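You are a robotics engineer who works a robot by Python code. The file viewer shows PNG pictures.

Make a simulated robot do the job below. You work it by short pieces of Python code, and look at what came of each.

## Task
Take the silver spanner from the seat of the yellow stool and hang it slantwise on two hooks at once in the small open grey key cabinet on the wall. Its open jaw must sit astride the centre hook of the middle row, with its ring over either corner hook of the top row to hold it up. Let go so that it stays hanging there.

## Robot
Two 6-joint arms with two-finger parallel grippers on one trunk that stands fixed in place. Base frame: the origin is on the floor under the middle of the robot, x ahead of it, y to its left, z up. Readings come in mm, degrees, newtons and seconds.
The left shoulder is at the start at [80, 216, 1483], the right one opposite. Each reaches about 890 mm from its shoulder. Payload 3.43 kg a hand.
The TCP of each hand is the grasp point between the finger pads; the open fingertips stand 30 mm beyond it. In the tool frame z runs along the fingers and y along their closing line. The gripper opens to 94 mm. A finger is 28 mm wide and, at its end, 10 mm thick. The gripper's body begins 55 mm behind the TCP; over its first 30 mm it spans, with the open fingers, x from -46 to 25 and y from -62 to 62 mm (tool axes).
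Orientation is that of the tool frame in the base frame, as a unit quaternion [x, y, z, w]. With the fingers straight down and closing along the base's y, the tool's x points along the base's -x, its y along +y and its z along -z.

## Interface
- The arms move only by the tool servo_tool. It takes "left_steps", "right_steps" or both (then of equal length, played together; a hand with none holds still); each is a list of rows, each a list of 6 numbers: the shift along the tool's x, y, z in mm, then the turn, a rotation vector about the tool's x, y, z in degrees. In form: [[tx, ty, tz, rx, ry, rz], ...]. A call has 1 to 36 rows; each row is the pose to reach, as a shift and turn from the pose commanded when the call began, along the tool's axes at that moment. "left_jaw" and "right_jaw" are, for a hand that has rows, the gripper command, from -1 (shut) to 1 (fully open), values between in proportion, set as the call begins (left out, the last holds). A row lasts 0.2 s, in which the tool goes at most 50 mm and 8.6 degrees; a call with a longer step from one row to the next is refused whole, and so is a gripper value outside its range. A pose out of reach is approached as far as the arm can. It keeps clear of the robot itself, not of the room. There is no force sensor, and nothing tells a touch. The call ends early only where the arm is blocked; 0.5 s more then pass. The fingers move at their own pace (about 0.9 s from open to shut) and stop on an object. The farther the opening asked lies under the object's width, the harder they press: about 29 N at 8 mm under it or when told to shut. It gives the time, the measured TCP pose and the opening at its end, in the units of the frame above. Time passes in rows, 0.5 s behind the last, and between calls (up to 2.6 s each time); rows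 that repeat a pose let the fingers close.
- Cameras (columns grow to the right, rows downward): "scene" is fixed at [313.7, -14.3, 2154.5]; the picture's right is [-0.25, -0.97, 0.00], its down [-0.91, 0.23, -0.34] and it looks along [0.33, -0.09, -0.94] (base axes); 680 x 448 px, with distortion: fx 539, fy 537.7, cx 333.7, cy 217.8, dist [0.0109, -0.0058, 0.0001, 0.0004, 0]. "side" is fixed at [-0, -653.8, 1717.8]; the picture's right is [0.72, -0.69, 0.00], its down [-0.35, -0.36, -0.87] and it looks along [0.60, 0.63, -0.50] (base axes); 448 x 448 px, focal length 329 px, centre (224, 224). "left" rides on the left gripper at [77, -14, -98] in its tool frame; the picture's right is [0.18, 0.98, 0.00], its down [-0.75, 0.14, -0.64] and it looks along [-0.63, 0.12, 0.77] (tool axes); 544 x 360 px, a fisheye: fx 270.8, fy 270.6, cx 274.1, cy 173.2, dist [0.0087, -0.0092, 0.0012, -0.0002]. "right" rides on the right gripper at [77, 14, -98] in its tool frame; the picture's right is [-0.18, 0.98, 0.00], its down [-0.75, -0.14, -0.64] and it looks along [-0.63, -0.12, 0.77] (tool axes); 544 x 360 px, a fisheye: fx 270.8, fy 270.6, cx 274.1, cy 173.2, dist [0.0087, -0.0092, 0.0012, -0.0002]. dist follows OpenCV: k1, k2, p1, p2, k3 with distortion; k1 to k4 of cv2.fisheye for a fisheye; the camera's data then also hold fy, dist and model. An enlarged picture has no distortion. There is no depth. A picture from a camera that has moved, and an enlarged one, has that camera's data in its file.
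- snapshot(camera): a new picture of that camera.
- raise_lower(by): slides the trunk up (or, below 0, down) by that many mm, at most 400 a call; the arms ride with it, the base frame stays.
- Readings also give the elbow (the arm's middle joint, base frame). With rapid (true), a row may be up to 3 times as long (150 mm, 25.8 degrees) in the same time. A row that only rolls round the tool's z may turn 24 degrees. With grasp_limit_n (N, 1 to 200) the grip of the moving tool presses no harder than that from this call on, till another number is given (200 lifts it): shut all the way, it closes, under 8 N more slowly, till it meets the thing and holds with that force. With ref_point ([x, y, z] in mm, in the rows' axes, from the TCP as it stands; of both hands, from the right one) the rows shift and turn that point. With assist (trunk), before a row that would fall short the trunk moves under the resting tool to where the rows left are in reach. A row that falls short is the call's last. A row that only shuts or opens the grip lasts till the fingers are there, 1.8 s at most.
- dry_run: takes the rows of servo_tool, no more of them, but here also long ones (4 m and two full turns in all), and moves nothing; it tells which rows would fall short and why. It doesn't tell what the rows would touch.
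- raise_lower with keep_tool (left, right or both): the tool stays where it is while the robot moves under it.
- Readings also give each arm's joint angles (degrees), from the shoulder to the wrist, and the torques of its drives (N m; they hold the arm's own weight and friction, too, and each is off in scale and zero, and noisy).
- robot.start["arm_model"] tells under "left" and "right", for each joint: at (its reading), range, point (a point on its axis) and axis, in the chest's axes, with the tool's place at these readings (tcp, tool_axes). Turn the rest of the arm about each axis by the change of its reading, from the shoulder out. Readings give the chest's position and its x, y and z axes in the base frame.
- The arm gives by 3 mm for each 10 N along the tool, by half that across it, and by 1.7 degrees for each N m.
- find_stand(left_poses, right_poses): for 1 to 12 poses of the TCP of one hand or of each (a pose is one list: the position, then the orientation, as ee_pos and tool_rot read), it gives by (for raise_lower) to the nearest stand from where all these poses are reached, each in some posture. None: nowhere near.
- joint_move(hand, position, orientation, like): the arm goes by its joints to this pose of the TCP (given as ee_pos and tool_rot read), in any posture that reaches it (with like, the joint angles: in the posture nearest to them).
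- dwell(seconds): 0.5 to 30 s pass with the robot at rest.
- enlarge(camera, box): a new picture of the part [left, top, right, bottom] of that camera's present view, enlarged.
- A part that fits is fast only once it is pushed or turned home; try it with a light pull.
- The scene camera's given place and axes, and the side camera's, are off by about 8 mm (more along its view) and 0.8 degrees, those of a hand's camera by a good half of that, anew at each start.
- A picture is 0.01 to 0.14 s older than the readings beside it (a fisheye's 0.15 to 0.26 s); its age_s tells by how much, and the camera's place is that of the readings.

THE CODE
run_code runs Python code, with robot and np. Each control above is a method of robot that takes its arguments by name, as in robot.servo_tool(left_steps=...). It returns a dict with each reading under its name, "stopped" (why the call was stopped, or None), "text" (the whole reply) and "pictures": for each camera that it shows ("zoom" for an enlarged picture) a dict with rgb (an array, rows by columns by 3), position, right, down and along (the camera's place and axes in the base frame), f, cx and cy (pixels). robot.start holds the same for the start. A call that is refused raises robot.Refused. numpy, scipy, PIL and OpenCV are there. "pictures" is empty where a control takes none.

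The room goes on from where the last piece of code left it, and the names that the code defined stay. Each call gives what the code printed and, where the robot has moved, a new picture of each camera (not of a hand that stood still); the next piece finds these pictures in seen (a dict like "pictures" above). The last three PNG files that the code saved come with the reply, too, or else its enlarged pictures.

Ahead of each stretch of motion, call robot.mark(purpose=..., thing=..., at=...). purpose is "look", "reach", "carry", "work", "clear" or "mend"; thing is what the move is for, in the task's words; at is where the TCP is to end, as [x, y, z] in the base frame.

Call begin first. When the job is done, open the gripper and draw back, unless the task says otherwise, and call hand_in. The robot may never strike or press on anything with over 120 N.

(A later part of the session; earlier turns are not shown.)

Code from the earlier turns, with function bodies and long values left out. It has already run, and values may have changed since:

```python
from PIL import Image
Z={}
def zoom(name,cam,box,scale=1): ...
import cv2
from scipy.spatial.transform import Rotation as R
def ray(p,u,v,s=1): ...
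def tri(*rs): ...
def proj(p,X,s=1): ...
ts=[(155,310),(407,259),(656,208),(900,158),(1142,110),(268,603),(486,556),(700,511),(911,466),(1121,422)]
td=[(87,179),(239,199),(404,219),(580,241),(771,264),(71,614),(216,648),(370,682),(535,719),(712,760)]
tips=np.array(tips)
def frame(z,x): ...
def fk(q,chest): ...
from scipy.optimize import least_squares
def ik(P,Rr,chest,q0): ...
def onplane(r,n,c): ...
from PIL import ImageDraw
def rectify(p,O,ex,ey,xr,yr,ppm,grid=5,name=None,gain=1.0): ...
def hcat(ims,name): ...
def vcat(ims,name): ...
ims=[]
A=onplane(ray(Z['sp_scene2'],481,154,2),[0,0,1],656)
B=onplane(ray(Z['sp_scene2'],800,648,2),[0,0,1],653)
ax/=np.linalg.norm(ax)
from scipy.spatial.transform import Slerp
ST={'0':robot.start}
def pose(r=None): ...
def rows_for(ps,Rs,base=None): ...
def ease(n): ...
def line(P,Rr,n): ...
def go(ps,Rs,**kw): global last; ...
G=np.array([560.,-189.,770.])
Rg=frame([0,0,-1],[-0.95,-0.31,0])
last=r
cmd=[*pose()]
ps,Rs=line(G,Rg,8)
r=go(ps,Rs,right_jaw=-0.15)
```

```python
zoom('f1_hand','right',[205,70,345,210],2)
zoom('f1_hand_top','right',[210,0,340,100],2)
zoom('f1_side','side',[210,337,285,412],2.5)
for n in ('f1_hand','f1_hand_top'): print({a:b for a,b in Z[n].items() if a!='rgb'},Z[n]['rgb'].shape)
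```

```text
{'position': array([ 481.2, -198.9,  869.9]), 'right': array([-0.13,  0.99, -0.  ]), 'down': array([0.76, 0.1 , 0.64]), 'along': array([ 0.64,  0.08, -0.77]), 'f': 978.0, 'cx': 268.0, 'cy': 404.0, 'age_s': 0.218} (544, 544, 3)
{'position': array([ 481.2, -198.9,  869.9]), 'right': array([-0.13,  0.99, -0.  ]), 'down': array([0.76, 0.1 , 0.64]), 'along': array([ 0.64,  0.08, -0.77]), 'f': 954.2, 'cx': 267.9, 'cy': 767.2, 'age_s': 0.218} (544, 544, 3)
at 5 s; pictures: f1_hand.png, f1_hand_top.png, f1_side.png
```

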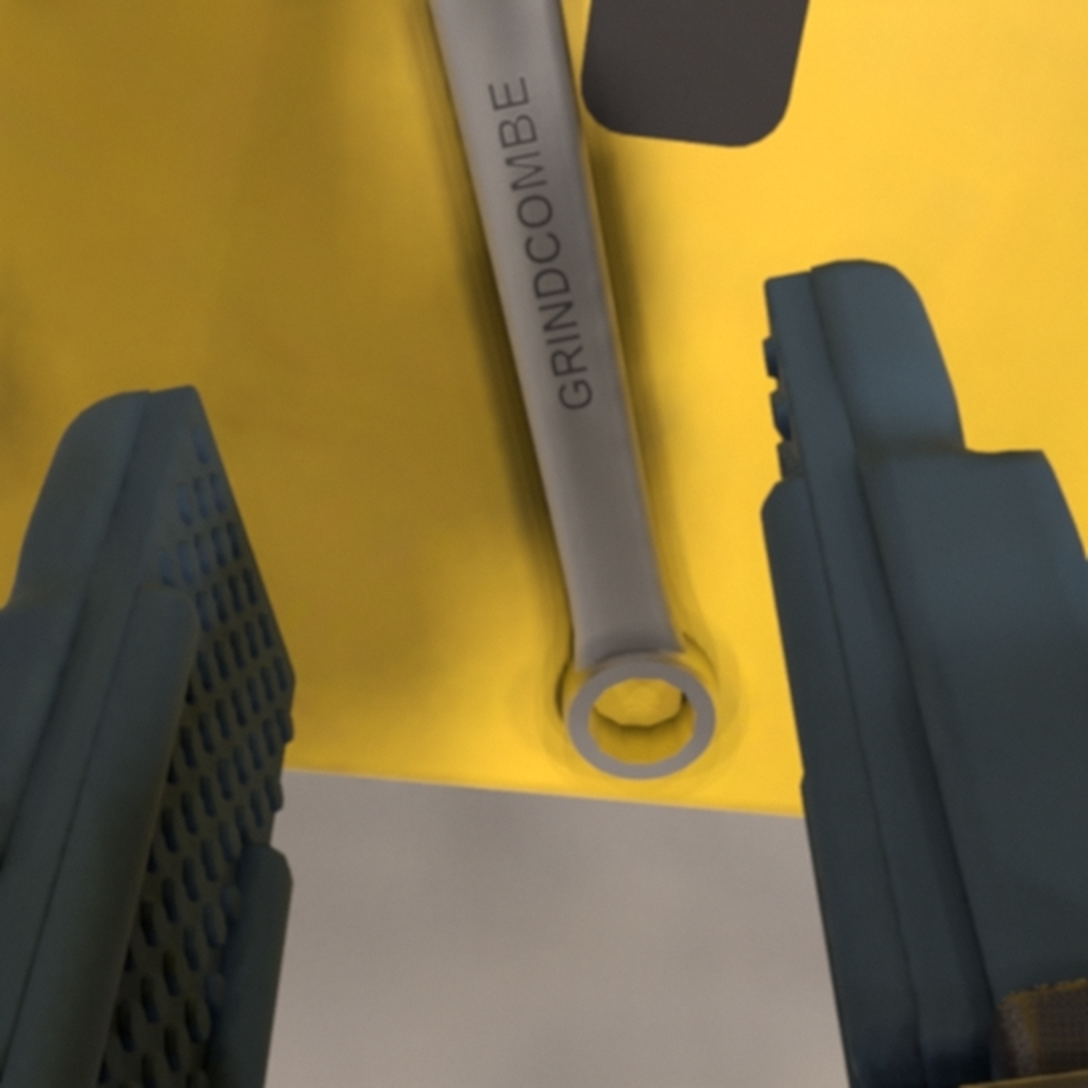

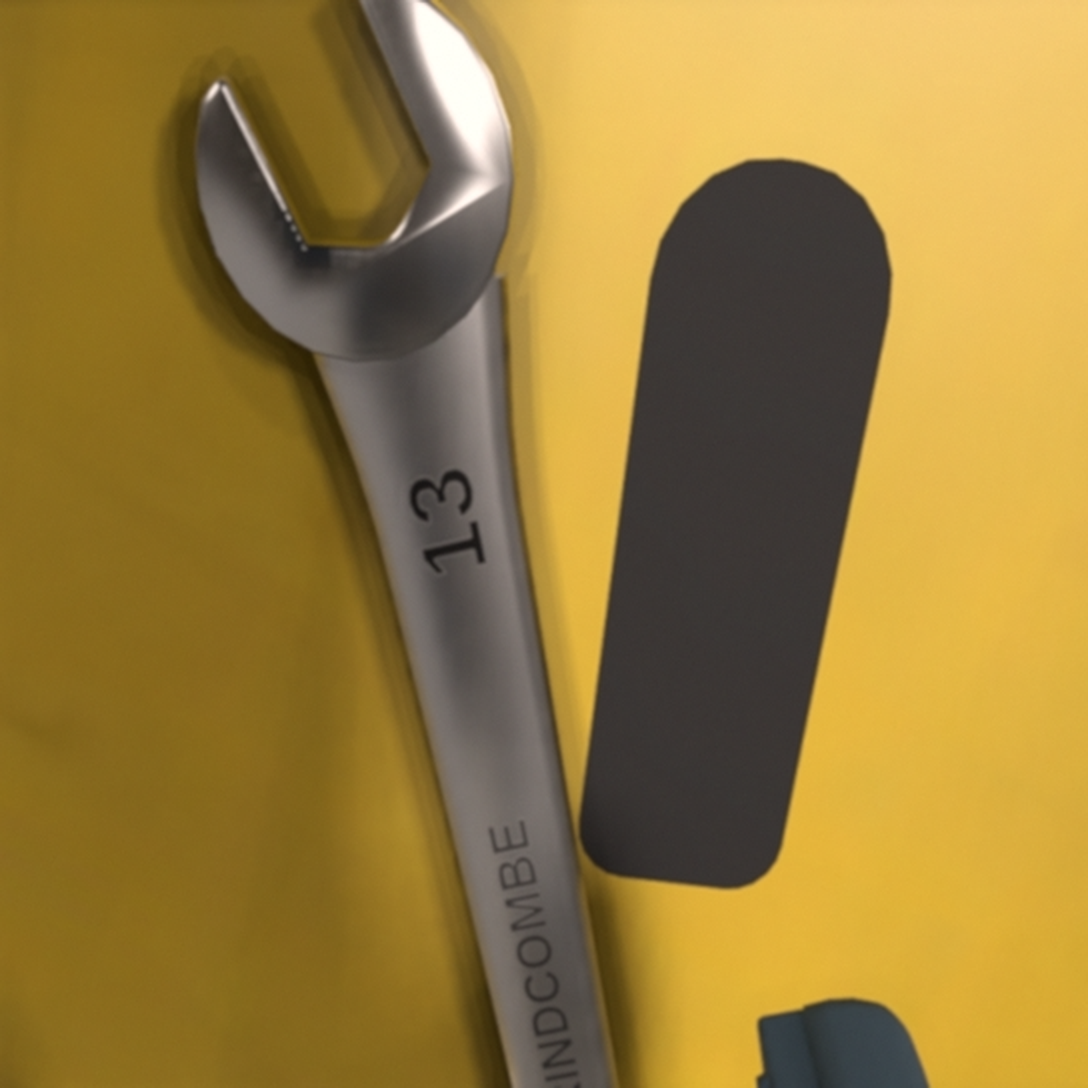

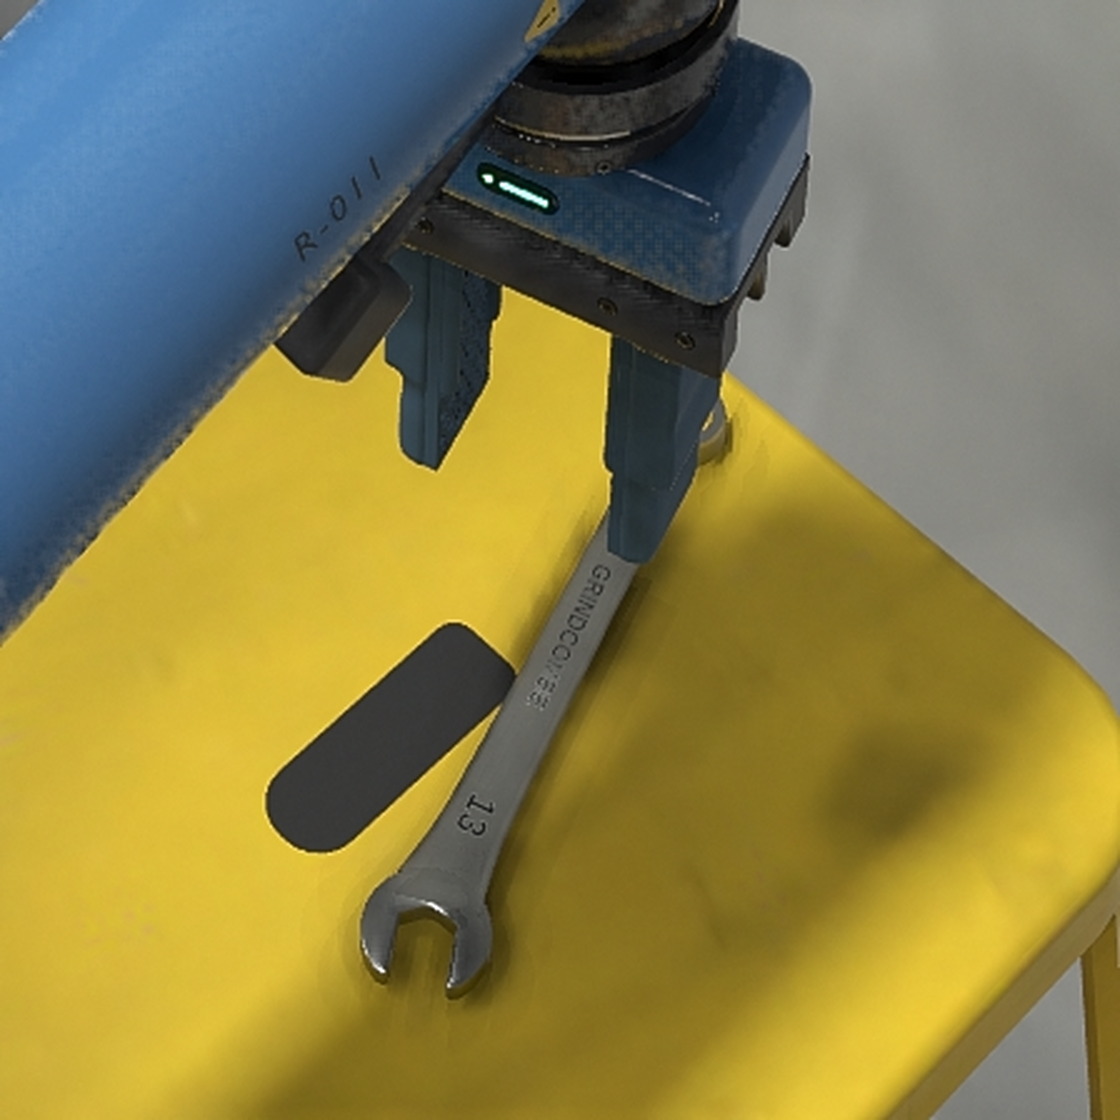

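```python
from scipy import ndimage as ndi
def slot_center(p,seed,s=1):
    rgb=p['rgb'].astype(float);m=(rgb[...,0]-rgb[...,2]<60)&(rgb.max(2)<150)
    m=ndi.binary_opening(m&(rgb[...,0]<125),iterations=1)
    g=(rgb.max(2)<100)&(rgb[...,0]-rgb[...,2]<35)
    g=ndi.binary_opening(g,iterations=4)
    l,_=ndi.label(g);g=l==l[int(seed[1]/s),int(seed[0]/s)]
    vv,uu=np.nonzero(g)
    d=((uu-p['cx'])/p['f'])[:,None]*p['right']+((vv-p['cy'])/p['f'])[:,None]*p['down']+p['along']
    t=(650-p['position'][2])/d[:,2];P=p['position']+d*t[:,None];w=np.abs(t)**3
    c=(P*w[:,None]).sum(0)/w.sum()
    return tuple(proj(p,c,s)[0])
sl={n:slot_center(Z[n],sd,s) for n,sd,s in (('sp_scene2',(630,610),2),('f1_side',(390,740),2.5),('f1_hand_top',(730,520),2))}
print(sl)
# picture -> camera, state, scale
META={'h_scene':('scene','0',2),'h_side':('side','0',2),'sp_scene2':('scene','0',2),'sp_side':('side','0',1),'f0_hand':('hand','0',2.5),'f0_side':('side','0',2),'f0_scene':('scene','0',2),
'f1_hand':('hand','1',2),'f1_hand_top':('hand','1',2),'f1_side':('side','1',2.5)}
OBS=[]
def ob(pic,**kw):
    for k,v in kw.items(): OBS.append((pic,k,v))
for i in range(10):
    OBS.append(('h_scene','w_tip%d'%i,ts[i]));OBS.append(('h_side','w_tip%d'%i,td[i]))
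ob('f0_hand',t_S1=(1167,963),t_S2=(845,1001),t_S3=(152,1084),Ap=(914,430),Bp=(913,609),Am=(229,556),Bm=(298,705))
ob('f0_side',t_S2=(288,374),t_S3=(437,448),t_S4=(502,479),Ap=(199,634),Bp=(266,593),Am=(513,805))
ob('f0_scene',t_S1=(638,530),t_S2=(748,504))
ob('f1_side',t_S2=(426,226),t_S3=(607,306),t_S4=(684,340),Ap=(437,470),Bp=(489,377),Am=(608,551),w_3=(472,826),w_G=(602,572),w_slot=sl['f1_side'])
ob('f1_hand',Ap=(765,280),Am=(193,386),Bm=(295,680),w_ring=(641,719),w_G=(575,394))
ob('f1_hand_top',w_3=(441,493),w_slot=sl['f1_hand_top'])
ob('sp_scene2',w_ring=(481,154),w_3=(767,593),w_G=(594,330),w_slot=sl['sp_scene2'])
ob('sp_side',w_ring=(276,125))
CI={'scene':0,'side':1,'hand':2}
def corrected(p,cam,st,c,dpose=None):
    q=dict(p);c=c[6*CI[cam]:6*CI[cam]+6]
    if cam=='hand':
        P,Rr=pose(st);dp=Rr.apply(c[:3]);dR=R.from_rotvec(Rr.apply(np.radians(c[3:])))
    else: dp=c[:3];dR=R.from_rotvec(np.radians(c[3:]))
    q['position']=np.array(p['position'])+dp
    for k in ('right','down','along'): q[k]=dR.apply(np.array(p[k]))
    return q
PT={}
def ba(verbose=True):
    names=sorted({k for _,k,_ in OBS if k[:2] in('w_','t_','s_')})
    x0=[np.zeros(18),[13,0,30.]]
    for n in names:
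        if n in PT: x0.append(PT[n]);continue
        rs=[]
        for pic,k,uv in OBS:
            if k==n:
                o,d=ray(Z[pic],*uv,META[pic][2])
                if n[0]!='w':
                    P,Rr=pose(ST[META[pic][1]]);o=Rr.inv().apply(o-P);d=Rr.inv().apply(d)
                rs.append((o,d))
        x0.append(tri(*rs)[0])
    x0=np.concatenate(x0)
    def f(x,rep=False):
        res=[x[:3]/6,x[3:6]/.55,x[6:9]/6,x[9:12]/.55,x[12:15]/3,x[15:18]/.3,[(x[18]-13)/2,x[19]/1,(x[20]-30)/.5]]
        cams={pic:corrected(Z[pic],META[pic][0],ST[META[pic][1]],x[:18]) for pic in {o[0] for o in OBS}}
        for pic,k,uv in OBS:
            cam,s,sc=META[pic];st=ST[s];P,Rr=pose(st)
            if k in names:
                i=21+3*names.index(k);X=x[i:i+3]
                if k[0]!='w': X=P+Rr.apply(X)
            else:
                X=P+Rr.apply([x[18]*(1 if k[0]=='A' else -1),(st['right_gripper_width']/2+x[19])*(1 if k[1]=='p' else -1),x[20]])
            c=cams[pic];e=(proj(c,X,sc)[0]-uv)/sc/c['f']*((X-c['position'])@c['along'])
            sig=0.25 if (cam=='hand' and k[0]!='w') else 0.45
            res.append(e/sig)
            if rep and (np.abs(e).max()>0.6): print(pic,k,e)
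        return np.concatenate(res)
    s=least_squares(f,x0);f(s.x,verbose)
    sd=np.sqrt(np.diag(np.linalg.inv(s.jac.T@s.jac)))
    global CAL;CAL=s.x[:18]
    for i,n in enumerate(names): PT[n]=s.x[21+3*i:24+3*i]
    if verbose:
        print('cost',s.cost);print(CAL.reshape(3,6));print('finger',s.x[18:21])
        for i,n in enumerate(names): print(n,PT[n],sd[21+3*i:24+3*i])
ba()
```

```text
{'sp_scene2': (np.float64(632.0642333398125), np.float64(609.0078569047297)), 'f1_side': (np.float64(390.2644121138047), np.float64(737.0194479002135)), 'f1_hand_top': (np.float64(724.1517189074664), np.float64(568.266972376131))}
cost 11.236578307379576
[[-0.32  2.75 -4.56 -0.16  0.15  0.49]
 [ 0.62 -0.34 -0.61 -0.16 -0.3   0.04]
 [-0.02  2.62 -1.79 -0.13 -0.15  0.26]]
finger [13.82  0.88 30.01]
t_S1 [ 25.19  39.1  -64.2 ] [1.01 0.58 1.  ]
t_S2 [ 25.13  21.39 -64.28] [0.89 0.38 0.94]
t_S3 [ 24.96 -21.41 -64.23] [0.55 0.34 0.69]
t_S4 [ 24.74 -39.07 -64.03] [1.26 0.69 1.4 ]
w_3 [ 524.9  -200.55  655.94] [0.54 0.38 1.36]
w_G [ 593.76 -177.61  657.07] [0.74 0.44 1.43]
w_ring [ 640.23 -162.24  659.07] [0.81 0.49 1.34]
w_slot [ 529.48 -169.96  650.85] [0.58 0.45 1.45]
w_tip0 [ 756.51   54.55 1603.86] [1.9  1.53 1.58]
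w_tip1 [ 756.61    2.24 1603.68] [1.83 1.37 1.52]
w_tip2 [ 756.82  -50.31 1603.77] [1.77 1.22 1.47]
w_tip3 [ 757.05 -102.48 1603.75] [1.73 1.09 1.41]
w_tip4 [ 756.96 -154.94 1603.86] [1.71 0.99 1.37]
w_tip5 [ 756.11   54.67 1494.33] [1.7  1.39 1.45]
w_tip6 [ 756.67    2.11 1493.94] [1.63 1.23 1.4 ]
w_tip7 [ 756.76  -50.21 1494.08] [1.57 1.09 1.34]
w_tip8 [ 757.08 -102.42 1494.05] [1.52 0.97 1.29]
w_tip9 [ 757.17 -154.9  1493.87] [1.5  0.88 1.25]
at 5 s; pictures: none, as the robot has not moved
```

```python
def cam(n): return corrected(Z[n],META[n][0],ST[META[n][1]],CAL)
e=[onplane(ray(cam('f1_hand'),*uv,2),[0,0,1],654.7) for uv in ((430,0),(560,0),(560,580),(660,580))]
print(np.array(e))
c1=(e[0]+e[1])/2;c2=(e[2]+e[3])/2;ax=(c1-c2)/np.linalg.norm(c1-c2);print(ax,np.degrees(np.arctan2(-ax[1],-ax[0])))
ring=PT['w_ring'].copy()
G=c1+ax*(92-(c1-ring)@ax);print(G,(c1-ring)@ax)
Rg=frame([0,0,-1],ax)
Pm,Rm=pose();off=Pm-cmd[0]
ps,Rs=line([G[0],G[1],696],Rg,5)
robot.mark(purpose='reach',thing='silver spanner',at=[float(G[0]),float(G[1]),682])
ST['2']=go(ps,Rs)
zoom('f2_hand','right',[205,60,345,200],2)
zoom('f2_hand_top','right',[200,0,340,110],2)
zoom('f2_side','side',[210,337,285,412],2.5)
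```

```text
[[ 550.15 -199.2   654.7 ]
 [ 548.42 -185.33  654.7 ]
 [ 622.   -175.58  654.7 ]
 [ 620.37 -162.49  654.7 ]]
[-0.95 -0.31  0.  ] 17.903809438428837
[ 552.87 -191.1   654.7 ] 95.76753393273034
stopped None
pos [ 552.1 -190.4  696.1] err [-0.77  0.7   0.1 ] rot err [-0.13  0.1  -0.07] w 40.4 q [-3.1, 19.9, 0.0, 66.8, -0.1, -86.7, -14.8] chest [-1.3, 0.1, 1283.9]
at 7 s; pictures: scene, right, side, f2_hand.png, f2_hand_top.png, f2_side.png
```

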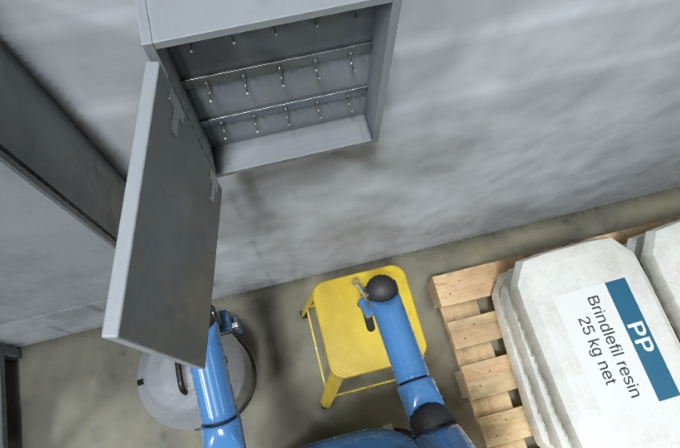

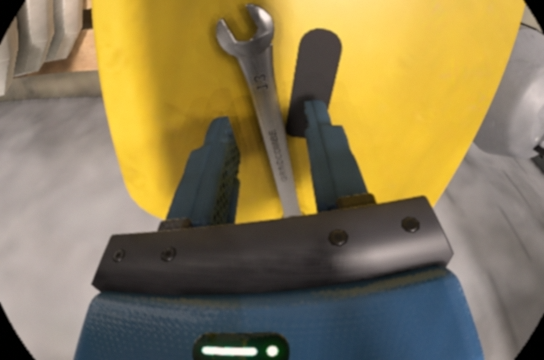

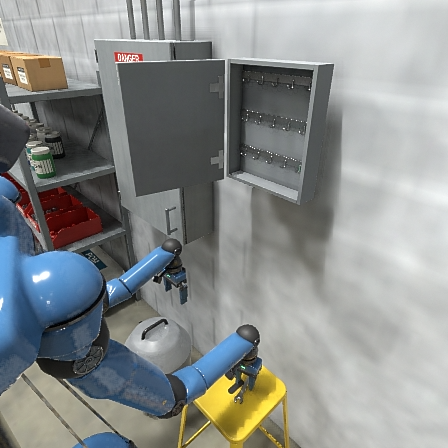

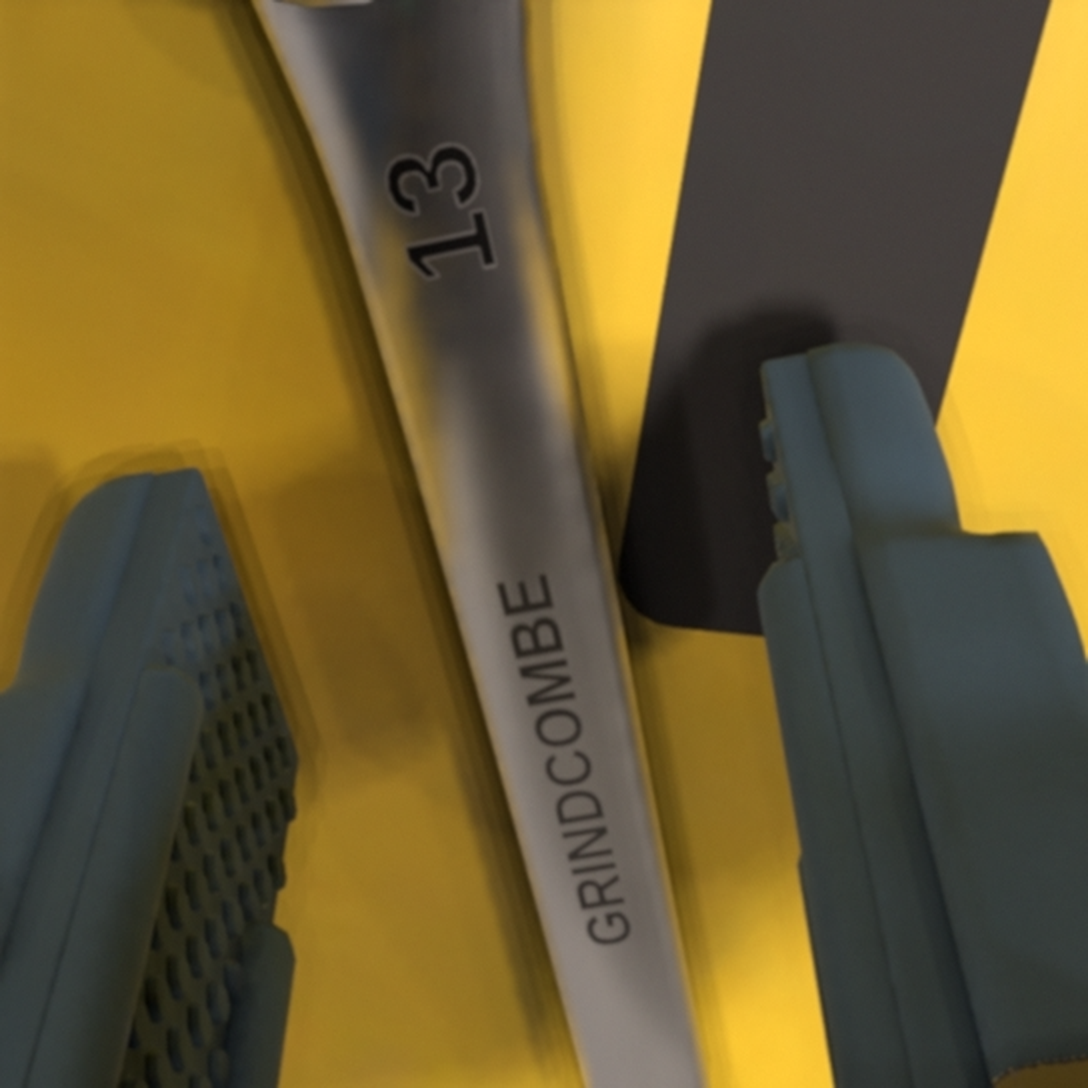

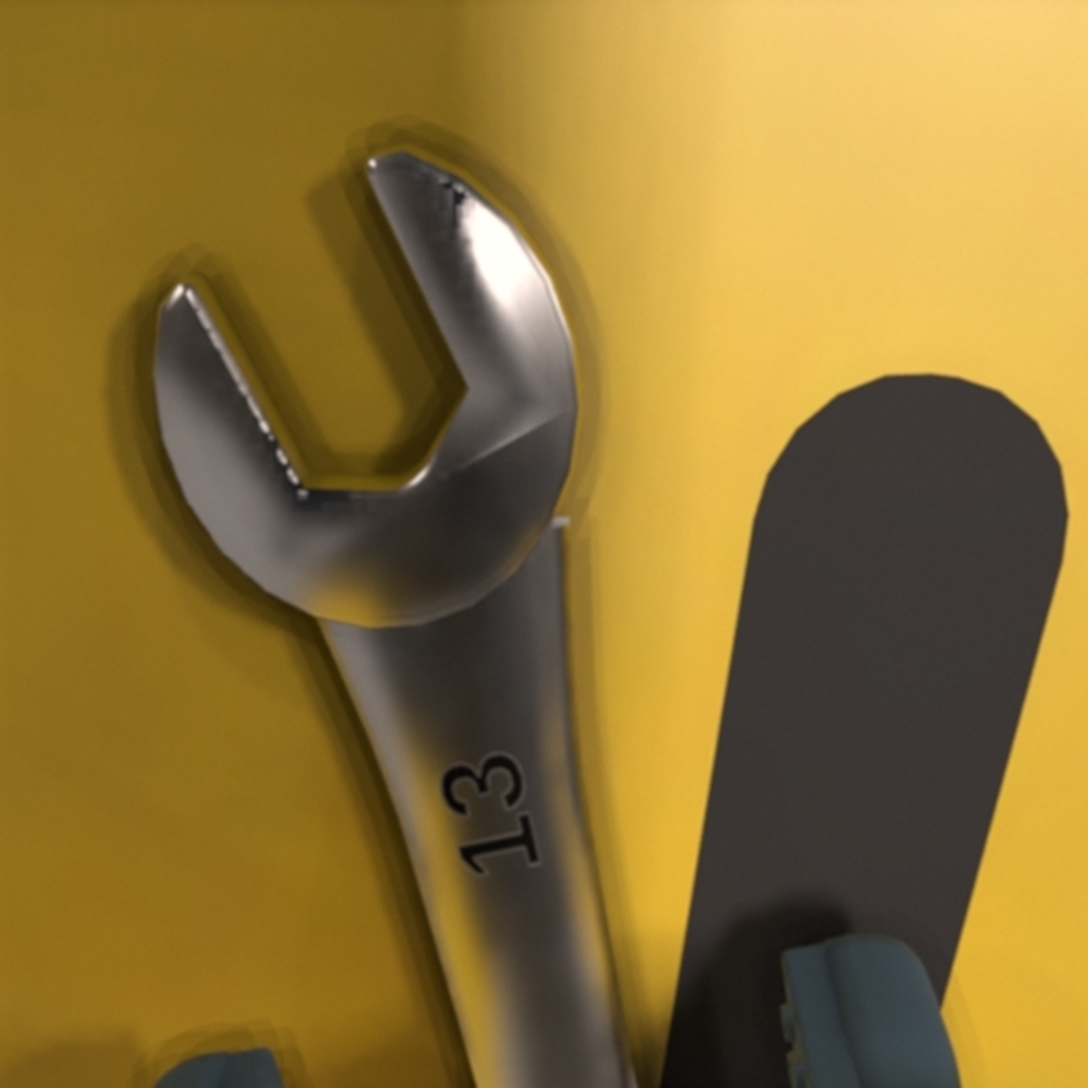

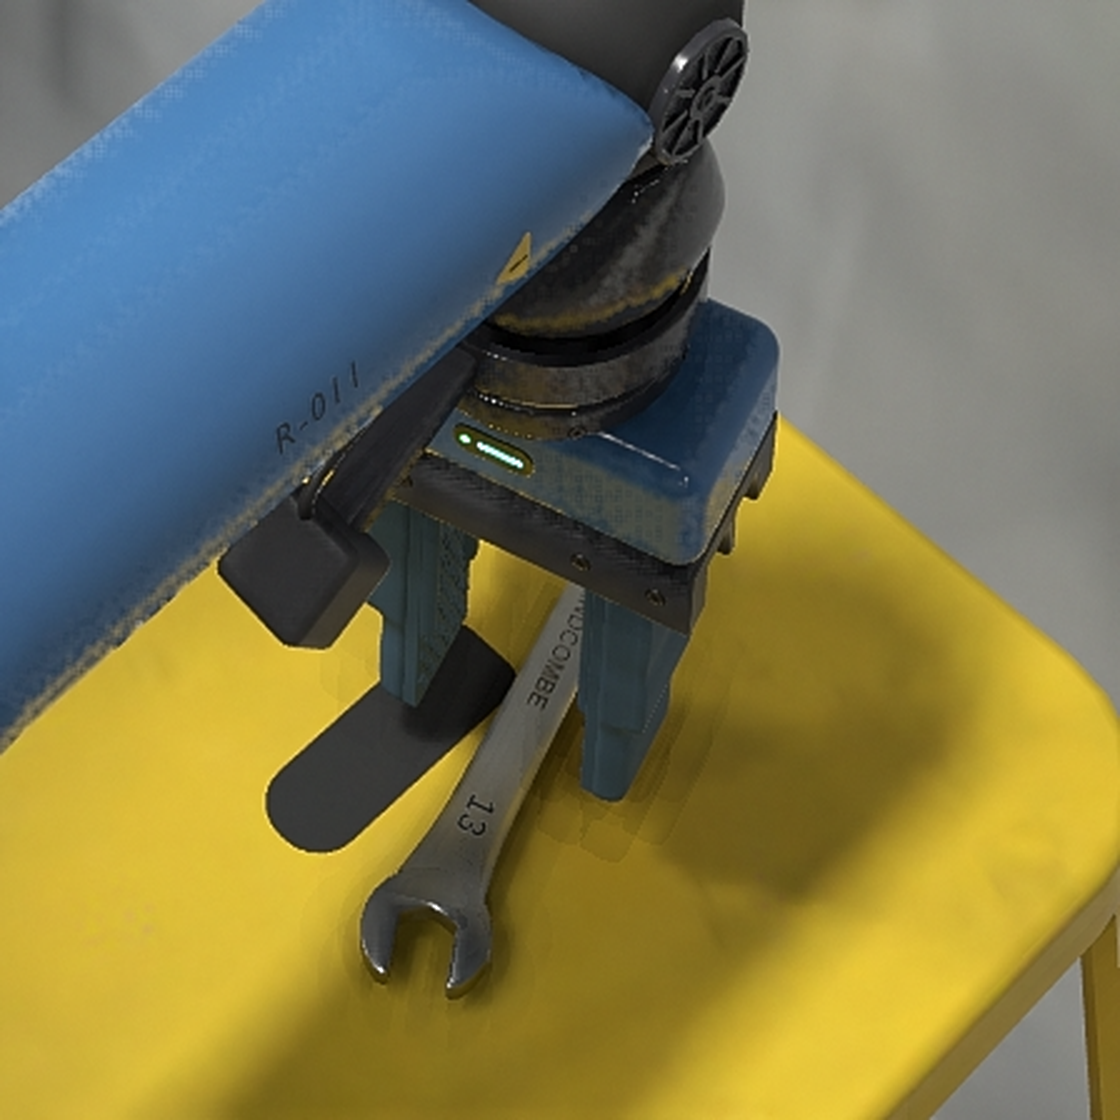

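```python
META.update({'f2_hand':('hand','2',2),'f2_hand_top':('hand','2',2),'f2_side':('side','2',2.5)})
ob('f2_hand',w_3=(432,174),w_G=(607,927),w_E=(524,594),Ap=(761,363),Am=(198,469),Bm=(299,757))
ob('f2_hand_top',w_3=(484,781),w_slotend=(920,374),w_jc=(468,387),w_jb=(304,490))
ob('f1_hand_top',w_slotend=(776,158),w_E=(507,835),w_jc=(428,165),w_jb=(307,246))
ob('f1_hand',w_E=(508,94))
ob('f2_side',t_S3=(581,562),t_S4=(656,597),Ap=(415,707),Am=(583,789),w_E=(537,701),w_3=(472,826))
ba()
for k in ('w_3','w_E','w_G','w_jc','w_jb'):
    P,Rr=pose();print(k,Rr.inv().apply(PT[k]-P))
```

```text
f0_hand Bp [-0.13 -0.8 ]
f0_hand Am [-0.22 -0.63]
f2_hand Ap [0.14 0.73]
f2_hand Bm [-0.31  1.06]
f2_side Am [-0.53 -0.7 ]
cost 47.7464709203754
[[-2.73 -0.74 -3.81 -0.01  0.06  0.57]
 [-0.67 -3.61 -2.17 -0.01 -0.41  0.12]
 [ 0.44  1.5  -2.16 -0.5  -0.36  0.13]]
finger [13.88  0.91 30.02]
t_S1 [ 25.63  38.38 -64.88] [1.   0.55 0.96]
t_S2 [ 25.72  20.76 -64.99] [0.86 0.35 0.9 ]
t_S3 [ 25.5  -21.96 -64.71] [0.47 0.28 0.66]
t_S4 [ 24.98 -39.51 -64.12] [1.01 0.53 1.27]
w_3 [ 525.28 -199.72  655.26] [0.42 0.25 1.05]
w_E [ 558.75 -189.08  656.24] [0.66 0.32 1.37]
w_G [ 594.29 -176.71  656.66] [0.65 0.33 1.12]
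w_jb [ 506.36 -214.56  652.61] [1.   0.6  5.41]
w_jc [ 498.68 -203.46  650.96] [0.91 0.39 6.51]
w_ring [ 640.68 -161.41  659.22] [0.74 0.44 1.24]
w_slot [ 529.88 -169.26  650.53] [0.53 0.4  1.33]
w_slotend [ 493.92 -171.32  651.6 ] [0.68 0.97 5.77]
w_tip0 [ 754.92   53.18 1605.46] [1.81 1.46 1.49]
w_tip1 [ 755.11    0.86 1605.13] [1.75 1.3  1.44]
w_tip2 [ 755.41  -51.71 1605.07] [1.69 1.15 1.39]
w_tip3 [ 755.73 -103.89 1604.91] [1.65 1.02 1.35]
w_tip4 [ 755.72 -156.37 1604.88] [1.62 0.92 1.31]
w_tip5 [ 754.75   53.6  1495.84] [1.63 1.33 1.38]
w_tip6 [ 755.39    1.03 1495.3 ] [1.56 1.18 1.33]
w_tip7 [ 755.56  -51.32 1495.3 ] [1.5  1.04 1.28]
w_tip8 [ 755.97 -103.55 1495.13] [1.46 0.92 1.24]
w_tip9 [ 756.15 -156.04 1494.8 ] [1.44 0.83 1.2 ]
w_3 [28.29 -0.59 40.91]
w_E [-6.83 -0.72 39.85]
w_G [-44.45   0.18  39.34]
w_jc [54.75  4.   45.25]
w_jb [50.84 -8.92 43.63]
at 7 s; pictures: none, as the robot has not moved
```

```python
for n in ('f0_hand','f1_hand','f2_hand'):
    p=Z[n];P,Rr=pose(ST[META[n][1]])
    M=np.stack([p['right'],p['down'],p['along']],1)
    with np.printoptions(precision=4): print(n,ST[META[n][1]]['right_tool_rot'],Rr.inv().apply(p['position']-P),np.degrees((Rr.inv()*R.from_matrix(M)).as_rotvec()),p['f'],p['cx'],p['cy'])
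for n,uv in (('f1_hand',(765,280)),('f2_hand',(761,363)),('f1_hand',(193,386)),('f2_hand',(198,469)),('f1_hand',(295,680)),('f2_hand',(299,757))):
    p=Z[n];print(n,'%.4f %.4f'%((uv[0]/2-p['cx'])/p['f'],(uv[1]/2-p['cy'])/p['f']))
```

```text
f0_hand [-0.001, 1.0, 0.0, 0.0] [ 76.5726  13.7532 -98.4   ] [-28.9928 -34.9651  96.0898] 413.7 235.7 298.2
f1_hand [-0.156, 0.988, -0.001, 0.0] [ 76.9005  13.6636 -98.6032] [-28.9499 -34.9017  96.0151] 978.0 268.0 404.0
f2_hand [-0.155, 0.988, -0.001, -0.001] [ 77.028   13.8296 -97.4474] [-28.9603 -34.8636  96.0353] 968.0 268.1 443.0
f1_hand 0.1171 -0.2699
f2_hand 0.1161 -0.2701
f1_hand -0.1754 -0.2157
f2_hand -0.1747 -0.2154
f1_hand -0.1232 -0.0654
f2_hand -0.1225 -0.0666
at 7 s; pictures: none, as the robot has not moved
```

```python
CT=np.array([76.85,13.8,-98.1]);CR=R.from_rotvec(np.radians([-28.97,-34.91,96.05]))
def tool_pose(s):
    P,Rr=pose(ST[s]);p=ST[s]['pictures'].get('right')
    if p is None:
        c=[n for n in META if META[n][:2]==('hand',s)];p=Z[c[0]] if c else None
    if p is None: return P,Rr
    R2=R.from_matrix(np.stack([p['right'],p['down'],p['along']],1))*CR.inv()
    P2=p['position']-R2.apply(CT)
    return (P+P2)/2,R.concatenate([Rr,R2]).mean()
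TP={}
def camq(pic,c,PR):
    cm=META[pic][0];q=dict(Z[pic]);c=c[6*CI[cm]:6*CI[cm]+6]
    if cm=='hand':
        P,Rr=PR;q['position']=P+Rr.apply(CT+c[:3]);M=(Rr*R.from_rotvec(np.radians(c[3:]))*CR).as_matrix()
        q['right'],q['down'],q['along']=M.T
    else:
        q['position']=q['position']+c[:3];dR=R.from_rotvec(np.radians(c[3:]))
        for k in ('right','down','along'): q[k]=dR.apply(np.array(q[k]))
    return q
def cam(n): return camq(n,CAL,TP.get(META[n][1]) or tool_pose(META[n][1]))
def ba(verbose=True,show=None):
    names=sorted({k for _,k,_ in OBS if k[:2] in('w_','t_','s_')})
    sts=sorted({META[o[0]][1] for o in OBS});T0={s:tool_pose(s) for s in sts}
    x0=[np.zeros(18),[13.8,0.9,30.]]
    for n in names:
        if n in PT: x0.append(PT[n]);continue
        rs=[]
        for pic,k,uv in OBS:
            if k==n:
                o,d=ray(Z[pic],*uv,META[pic][2])
                if n[0]!='w':
                    P,Rr=T0[META[pic][1]];o=Rr.inv().apply(o-P);d=Rr.inv().apply(d)
                rs.append((o,d))
        x0.append(tri(*rs)[0])
    j0=21+3*len(names);x0.append(np.zeros(6*len(sts)));x0=np.concatenate(x0)
    def poses(x): return {s:(T0[s][0]+x[j0+6*i:j0+6*i+3],R.from_rotvec(np.radians(x[j0+6*i+3:j0+6*i+6]))*T0[s][1]) for i,s in enumerate(sts)}
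    def f(x,rep=False):
        res=[x[:3]/6,x[3:6]/.55,x[6:9]/6,x[9:12]/.55,x[12:15]/3,x[15:18]/.3,[(x[18]-13)/2,x[19]/1,(x[20]-30)/.4],(x[j0:].reshape(-1,6)/[.35,.35,.35,.07,.07,.07]).ravel()]
        T=poses(x);TM={s:T[s][1].as_matrix() for s in T}
        cams={pic:camq(pic,x[:18],T[META[pic][1]]) for pic in {o[0] for o in OBS}}
        for pic,k,uv in OBS:
            cm,s,sc=META[pic];P=T[s][0];M=TM[s]
            if k in names:
                i=21+3*names.index(k);X=x[i:i+3]
                if k[0]!='w': X=P+M@X
            else:
                X=P+M@np.array([x[18]*(1 if k[0]=='A' else -1),(ST[s]['right_gripper_width']/2+x[19])*(1 if k[1]=='p' else -1),x[20]])
            c=cams[pic];e=(proj(c,X,sc)[0]-uv)/sc/c['f']*((X-c['position'])@c['along'])
            res.append(e/(0.2 if cm=='hand' else 0.35))
            if rep and (np.abs(e).max()>0.55): print(pic,k,e)
        return np.concatenate(res)
    s=least_squares(f,x0);f(s.x,verbose)
    sd=np.sqrt(np.diag(np.linalg.inv(s.jac.T@s.jac)))
    global CAL;CAL=s.x[:18];TP.update(poses(s.x))
    for i,n in enumerate(names): PT[n]=s.x[21+3*i:24+3*i]
    if verbose:
        print('cost',s.cost);print(CAL.reshape(3,6));print('finger',s.x[18:21]);print(s.x[j0:].reshape(-1,6))
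        for i,n in enumerate(names):
            if show is None or any(n.startswith(a) for a in show): print(n,PT[n],sd[21+3*i:24+3*i])
ba()
P,Rr=TP['2'];print(P,cmd[0])
for k in ('w_3','w_E','w_G','w_slot','w_ring'): print(k,Rr.inv().apply(PT[k]-P))
```

```text
cost 18.217204979238247
[[-0.51  1.6  -3.46 -0.09  0.14  0.46]
 [-0.07 -1.69 -1.01 -0.07 -0.33  0.03]
 [-0.19  2.35 -2.36 -0.22 -0.15  0.33]]
finger [13.77  0.92 30.02]
[[ 0.03 -0.03  0.03 -0.    0.02  0.01]
 [ 0.01  0.42  0.    0.03 -0.04 -0.04]
 [-0.04 -0.39 -0.01 -0.01  0.01  0.02]]
t_S1 [ 25.19  39.   -64.37] [0.82 0.46 0.79]
t_S2 [ 25.12  21.25 -64.39] [0.72 0.31 0.74]
t_S3 [ 24.99 -21.63 -64.34] [0.41 0.26 0.54]
t_S4 [ 24.58 -39.23 -63.92] [0.82 0.44 1.02]
w_3 [ 525.2  -199.83  655.68] [0.39 0.3  0.82]
w_E [ 558.59 -189.25  656.82] [0.5  0.31 0.97]
w_G [ 594.05 -177.03  657.11] [0.53 0.33 0.86]
w_jb [ 505.91 -214.31  655.85] [0.58 0.41 2.73]
w_jc [ 498.54 -203.42  653.  ] [0.55 0.34 3.36]
w_ring [ 640.55 -161.66  659.34] [0.62 0.4  0.95]
w_slot [ 529.76 -169.35  650.84] [0.44 0.36 1.04]
w_slotend [ 494.29 -171.05  649.92] [0.47 0.55 2.96]
w_tip0 [ 756.69   53.97 1604.92] [1.66 1.42 1.46]
w_tip1 [ 756.8     1.63 1604.64] [1.6  1.29 1.42]
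w_tip2 [ 757.02  -50.96 1604.64] [1.55 1.17 1.38]
w_tip3 [ 757.25 -103.16 1604.53] [1.51 1.08 1.34]
w_tip4 [ 757.16 -155.66 1604.55] [1.49 1.   1.31]
w_tip5 [ 756.35   54.25 1495.29] [1.49 1.29 1.32]
w_tip6 [ 756.91    1.66 1494.8 ] [1.43 1.16 1.27]
w_tip7 [ 756.99  -50.71 1494.86] [1.38 1.05 1.23]
w_tip8 [ 757.31 -102.96 1494.74] [1.34 0.96 1.19]
w_tip9 [ 757.4  -155.47 1494.46] [1.31 0.89 1.16]
[ 551.94 -190.78  695.74] [ 552.87 -191.1   696.  ]
w_3 [28.11 -0.34 40.14]
w_E [-6.91 -0.52 38.9 ]
w_G [-44.41   0.23  38.5 ]
w_slot [14.41 27.28 44.89]
w_ring [-93.37   0.59  36.12]
at 7 s; pictures: none, as the robot has not moved
```

```python
ps,Rs=line(cmd[0]+[0,0,-14.2],cmd[1],3)
go(ps,Rs)
ST['3']=go([cmd[0]],[cmd[1]],right_jaw=-1)
print(ST['3']['right_joint torques'],ST['2']['right_joint torques'])
zoom('f3_hand','right',[205,60,345,200],2)
zoom('f3_side','side',[210,337,285,412],2.5)
```

```text
stopped None
pos [ 551.6 -191.6  681.1] err [-1.27 -0.5  -0.7 ] rot err [-0.13  0.1  -0.07] w 40.4 q [-3.1, 20.4, 0.0, 63.5, -0.1, -83.9, -14.8] chest [-1.2, 0.1, 1283.9]
stopped None
pos [ 552.  -191.6  680.8] err [-0.87 -0.5  -1.  ] rot err [-0.11 -0.02 -0.07] w 13.8 q [-3.1, 20.5, 0.0, 63.4, -0.1, -83.8, -14.8] chest [-1.2, 0.1, 1283.9]
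[2.12, 15.18, -0.96, 7.34, -0.13, -0.28, -0.12] [2.04, 15.89, -0.77, 6.53, -0.1, -0.29, -0.06]
at 9 s; pictures: scene, right, side, f3_hand.png, f3_side.png
```

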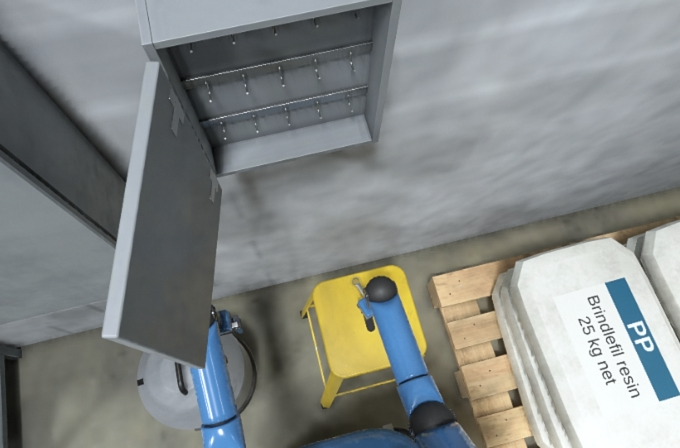

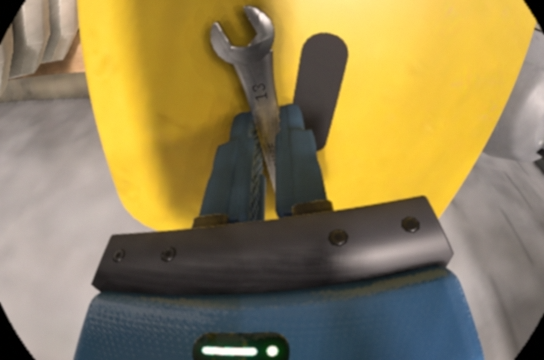

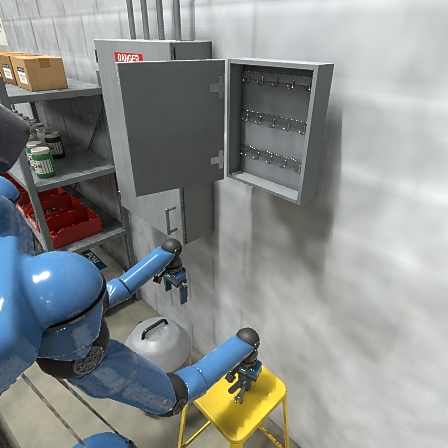

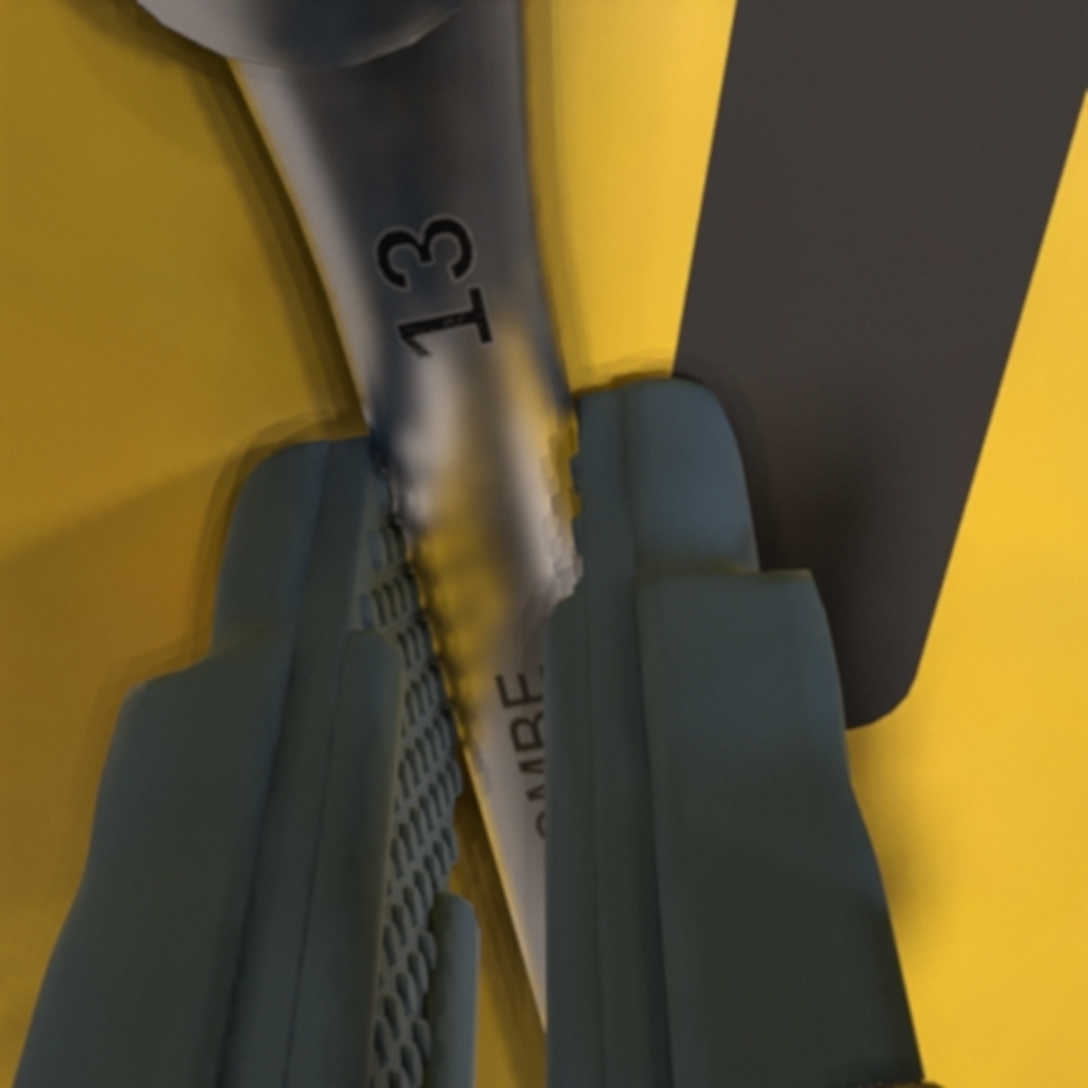

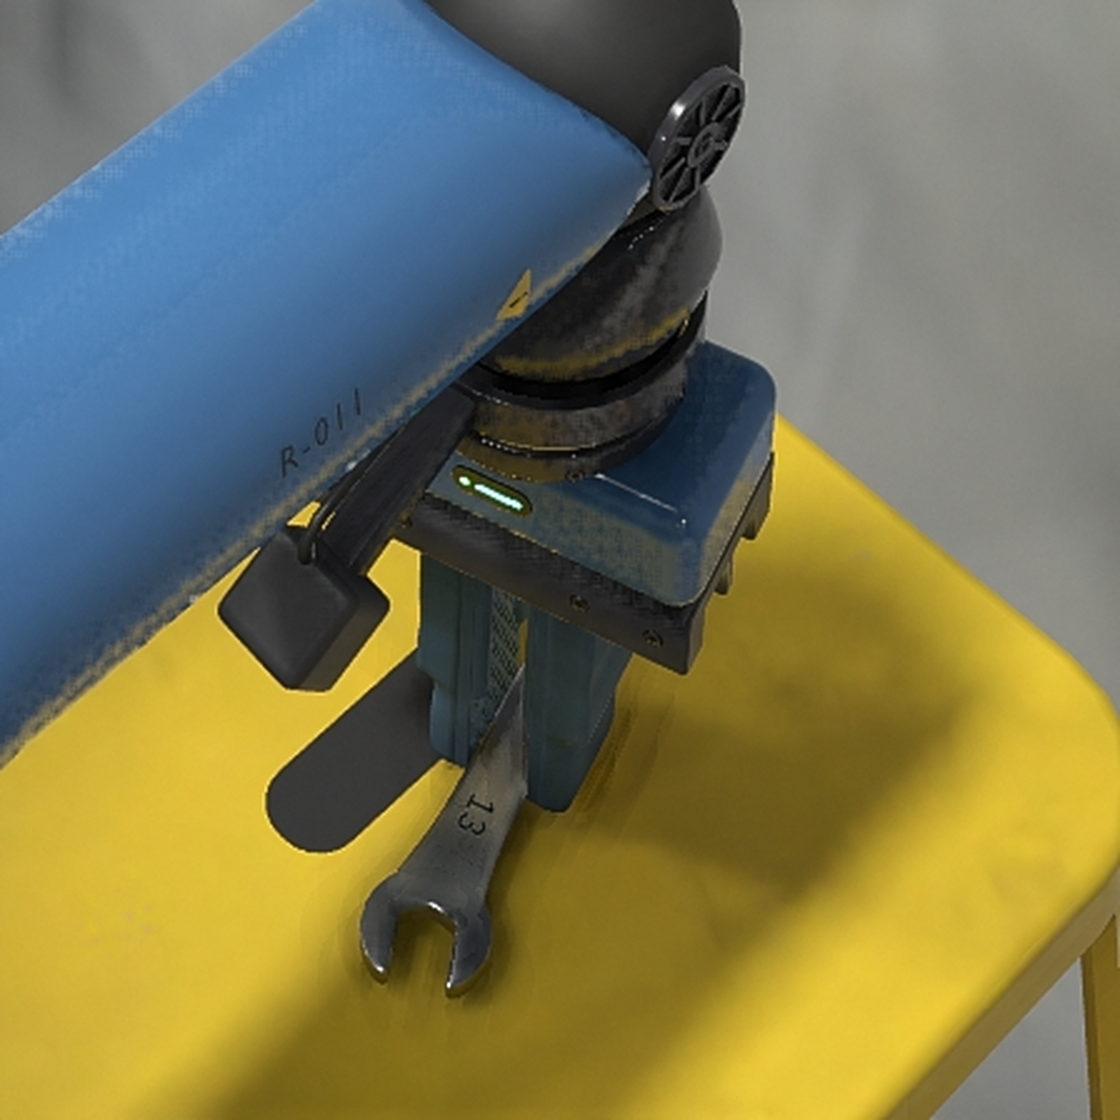

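```python
robot.mark(purpose='carry',thing='silver spanner',at=[742,-94,1530])
ps,Rs=line(cmd[0]+[0,0,70],cmd[1],4)
ST['4']=go(ps,Rs)
zoom('f4_hand_top','right',[190,0,330,130],2)
zoom('f4_side','side',[210,337,285,412],2.5)
Rh=frame([1,0,0],[0,105.2,-110])
Ppre=np.array([670.,-94,1535])
def carry(n=28):
    s=ease(n);P0=cmd[0];C1=P0+[15,0,300];C2=Ppre+[-90,-20,-120]
    sl=Slerp([0,1],R.concatenate([cmd[1],Rh]))
    ps=[(1-t)**3*P0+3*(1-t)**2*t*C1+3*(1-t)*t*t*C2+t**3*Ppre for t in s]
    return ps,[sl(min(1,1-(1-t)**1.4)) for t in s]
ps,Rs=carry()
q=np.array(last['right_joint angles']);ch=np.array(last['chest position'])
pp=cmd[0]
for p,r in zip(ps,Rs):
    q,e=ik(p,r,ch,q);print(p,'%.0f'%np.linalg.norm(p-pp),q.round(0),'ring',(p+r.apply([-104,0,30])).round(0));pp=p
print(robot.dry_run(right_steps=rows_for(ps,Rs))['text'])
```

```text
stopped None
pos [ 553.1 -192.2  753.6] err [ 0.23 -1.1   1.8 ] rot err [-0.13  0.1  -0.07] w 13.8 q [-3.0, 19.2, 0.0, 78.1, -0.1, -97.3, -15.0] chest [-1.3, 0.1, 1283.9]
[ 553.04 -191.1   755.16] 3 [ -3.  19.   0.  79.   0. -97. -15.] ring [ 652. -159.  726.]
[ 553.53 -191.06  764.96] 10 [ -3.  19.   0.  81.   1. -98. -14.] ring [ 654. -160.  738.]
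[ 554.3  -190.87  780.76] 16 [ -2.  18.   0.  85.   2. -99. -13.] ring [ 656. -162.  758.]
[ 555.35 -190.42  802.18] 21 [  -2.   17.    0.   90.    3. -101.  -12.] ring [ 659. -163.  785.]
[ 556.65 -189.54  828.81] 27 [  -1.   16.    0.   96.    5. -102.  -10.] ring [ 662. -166.  818.]
[ 558.2  -188.1   860.21] 31 [  -0.   16.    0.  102.    7. -104.   -7.] ring [ 664. -168.  857.]
[ 560.   -185.97  895.89] 36 [   0.   16.    0.  108.    9. -105.   -4.] ring [ 667. -170.  901.]
[ 562.08 -183.06  935.29] 40 [   0.   16.    0.  113.   11. -107.   -0.] ring [ 669. -173.  949.]
[ 564.49 -179.32  977.8 ] 43 [   1.   18.    0.  119.   12. -108.    4.] ring [ 670. -175. 1001.]
[ 567.26 -174.77 1022.71] 45 [   0.   20.    0.  123.   13. -109.    9.] ring [ 671. -177. 1054.]
[ 570.47 -169.45 1069.29] 47 [  -0.   23.    0.  127.   14. -110.   14.] ring [ 671. -179. 1109.]
[ 574.17 -163.45 1116.72] 48 [  -1.   27.    0.  130.   13. -111.   19.] ring [ 670. -180. 1164.]
[ 578.44 -156.93 1164.19] 48 [  -2.   32.    0.  132.   12. -112.   23.] ring [ 669. -180. 1219.]
[ 583.31 -150.05 1210.9 ] 47 [  -4.   37.    0.  133.   10. -113.   27.] ring [ 668. -181. 1271.]
[ 588.83 -143.   1256.06] 46 [  -6.   42.    0.  133.    7. -112.   30.] ring [ 667. -180. 1321.]
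[ 595.   -135.97 1298.97] 44 [  -7.   47.    0.  132.    3. -111.   33.] ring [ 666. -179. 1368.]
[ 601.79 -129.16 1338.99] 41 [  -9.   51.    0.  130.   -0. -110.   34.] ring [ 666. -178. 1411.]
[ 609.14 -122.73 1375.62] 38 [ -11.   55.    0.  127.   -4. -108.   36.] ring [ 667. -177. 1449.]
[ 616.94 -116.83 1408.48] 34 [ -13.   59.    0.  124.   -7. -105.   37.] ring [ 669. -175. 1483.]
[ 625.02 -111.58 1437.34] 30 [ -14.   62.    0.  121.  -10. -102.   38.] ring [ 672. -174. 1513.]
[ 633.21 -107.05 1462.11] 26 [-15.  65.   0. 118. -12. -99.  40.] ring [ 675. -172. 1538.]
[ 641.24 -103.25 1482.83] 23 [-16.  67.   0. 115. -14. -96.  41.] ring [ 679. -171. 1559.]
[ 648.86 -100.19 1499.66] 19 [-17.  69.   0. 112. -15. -94.  42.] ring [ 684. -169. 1575.]
[ 655.75  -97.83 1512.87] 15 [-17.  71.   0. 109. -16. -92.  43.] ring [ 689. -168. 1588.]
[ 661.6   -96.09 1522.75] 12 [-17.  72.   0. 107. -17. -90.  43.] ring [ 693. -167. 1598.]
[ 666.11  -94.91 1529.6 ] 8 [-17.  73.   0. 106. -17. -89.  44.] ring [ 697. -167. 1605.]
[ 668.99  -94.23 1533.65] 5 [-17.  74.   0. 105. -17. -88.  44.] ring [ 699. -166. 1609.]
[ 670.  -94. 1535.] 2 [-17.  74.   0. 104. -17. -88.  44.] ring [ 700. -166. 1610.]
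every row is in reach
at 10 s; pictures: scene, right, side, f4_hand_top.png, f4_side.png
```

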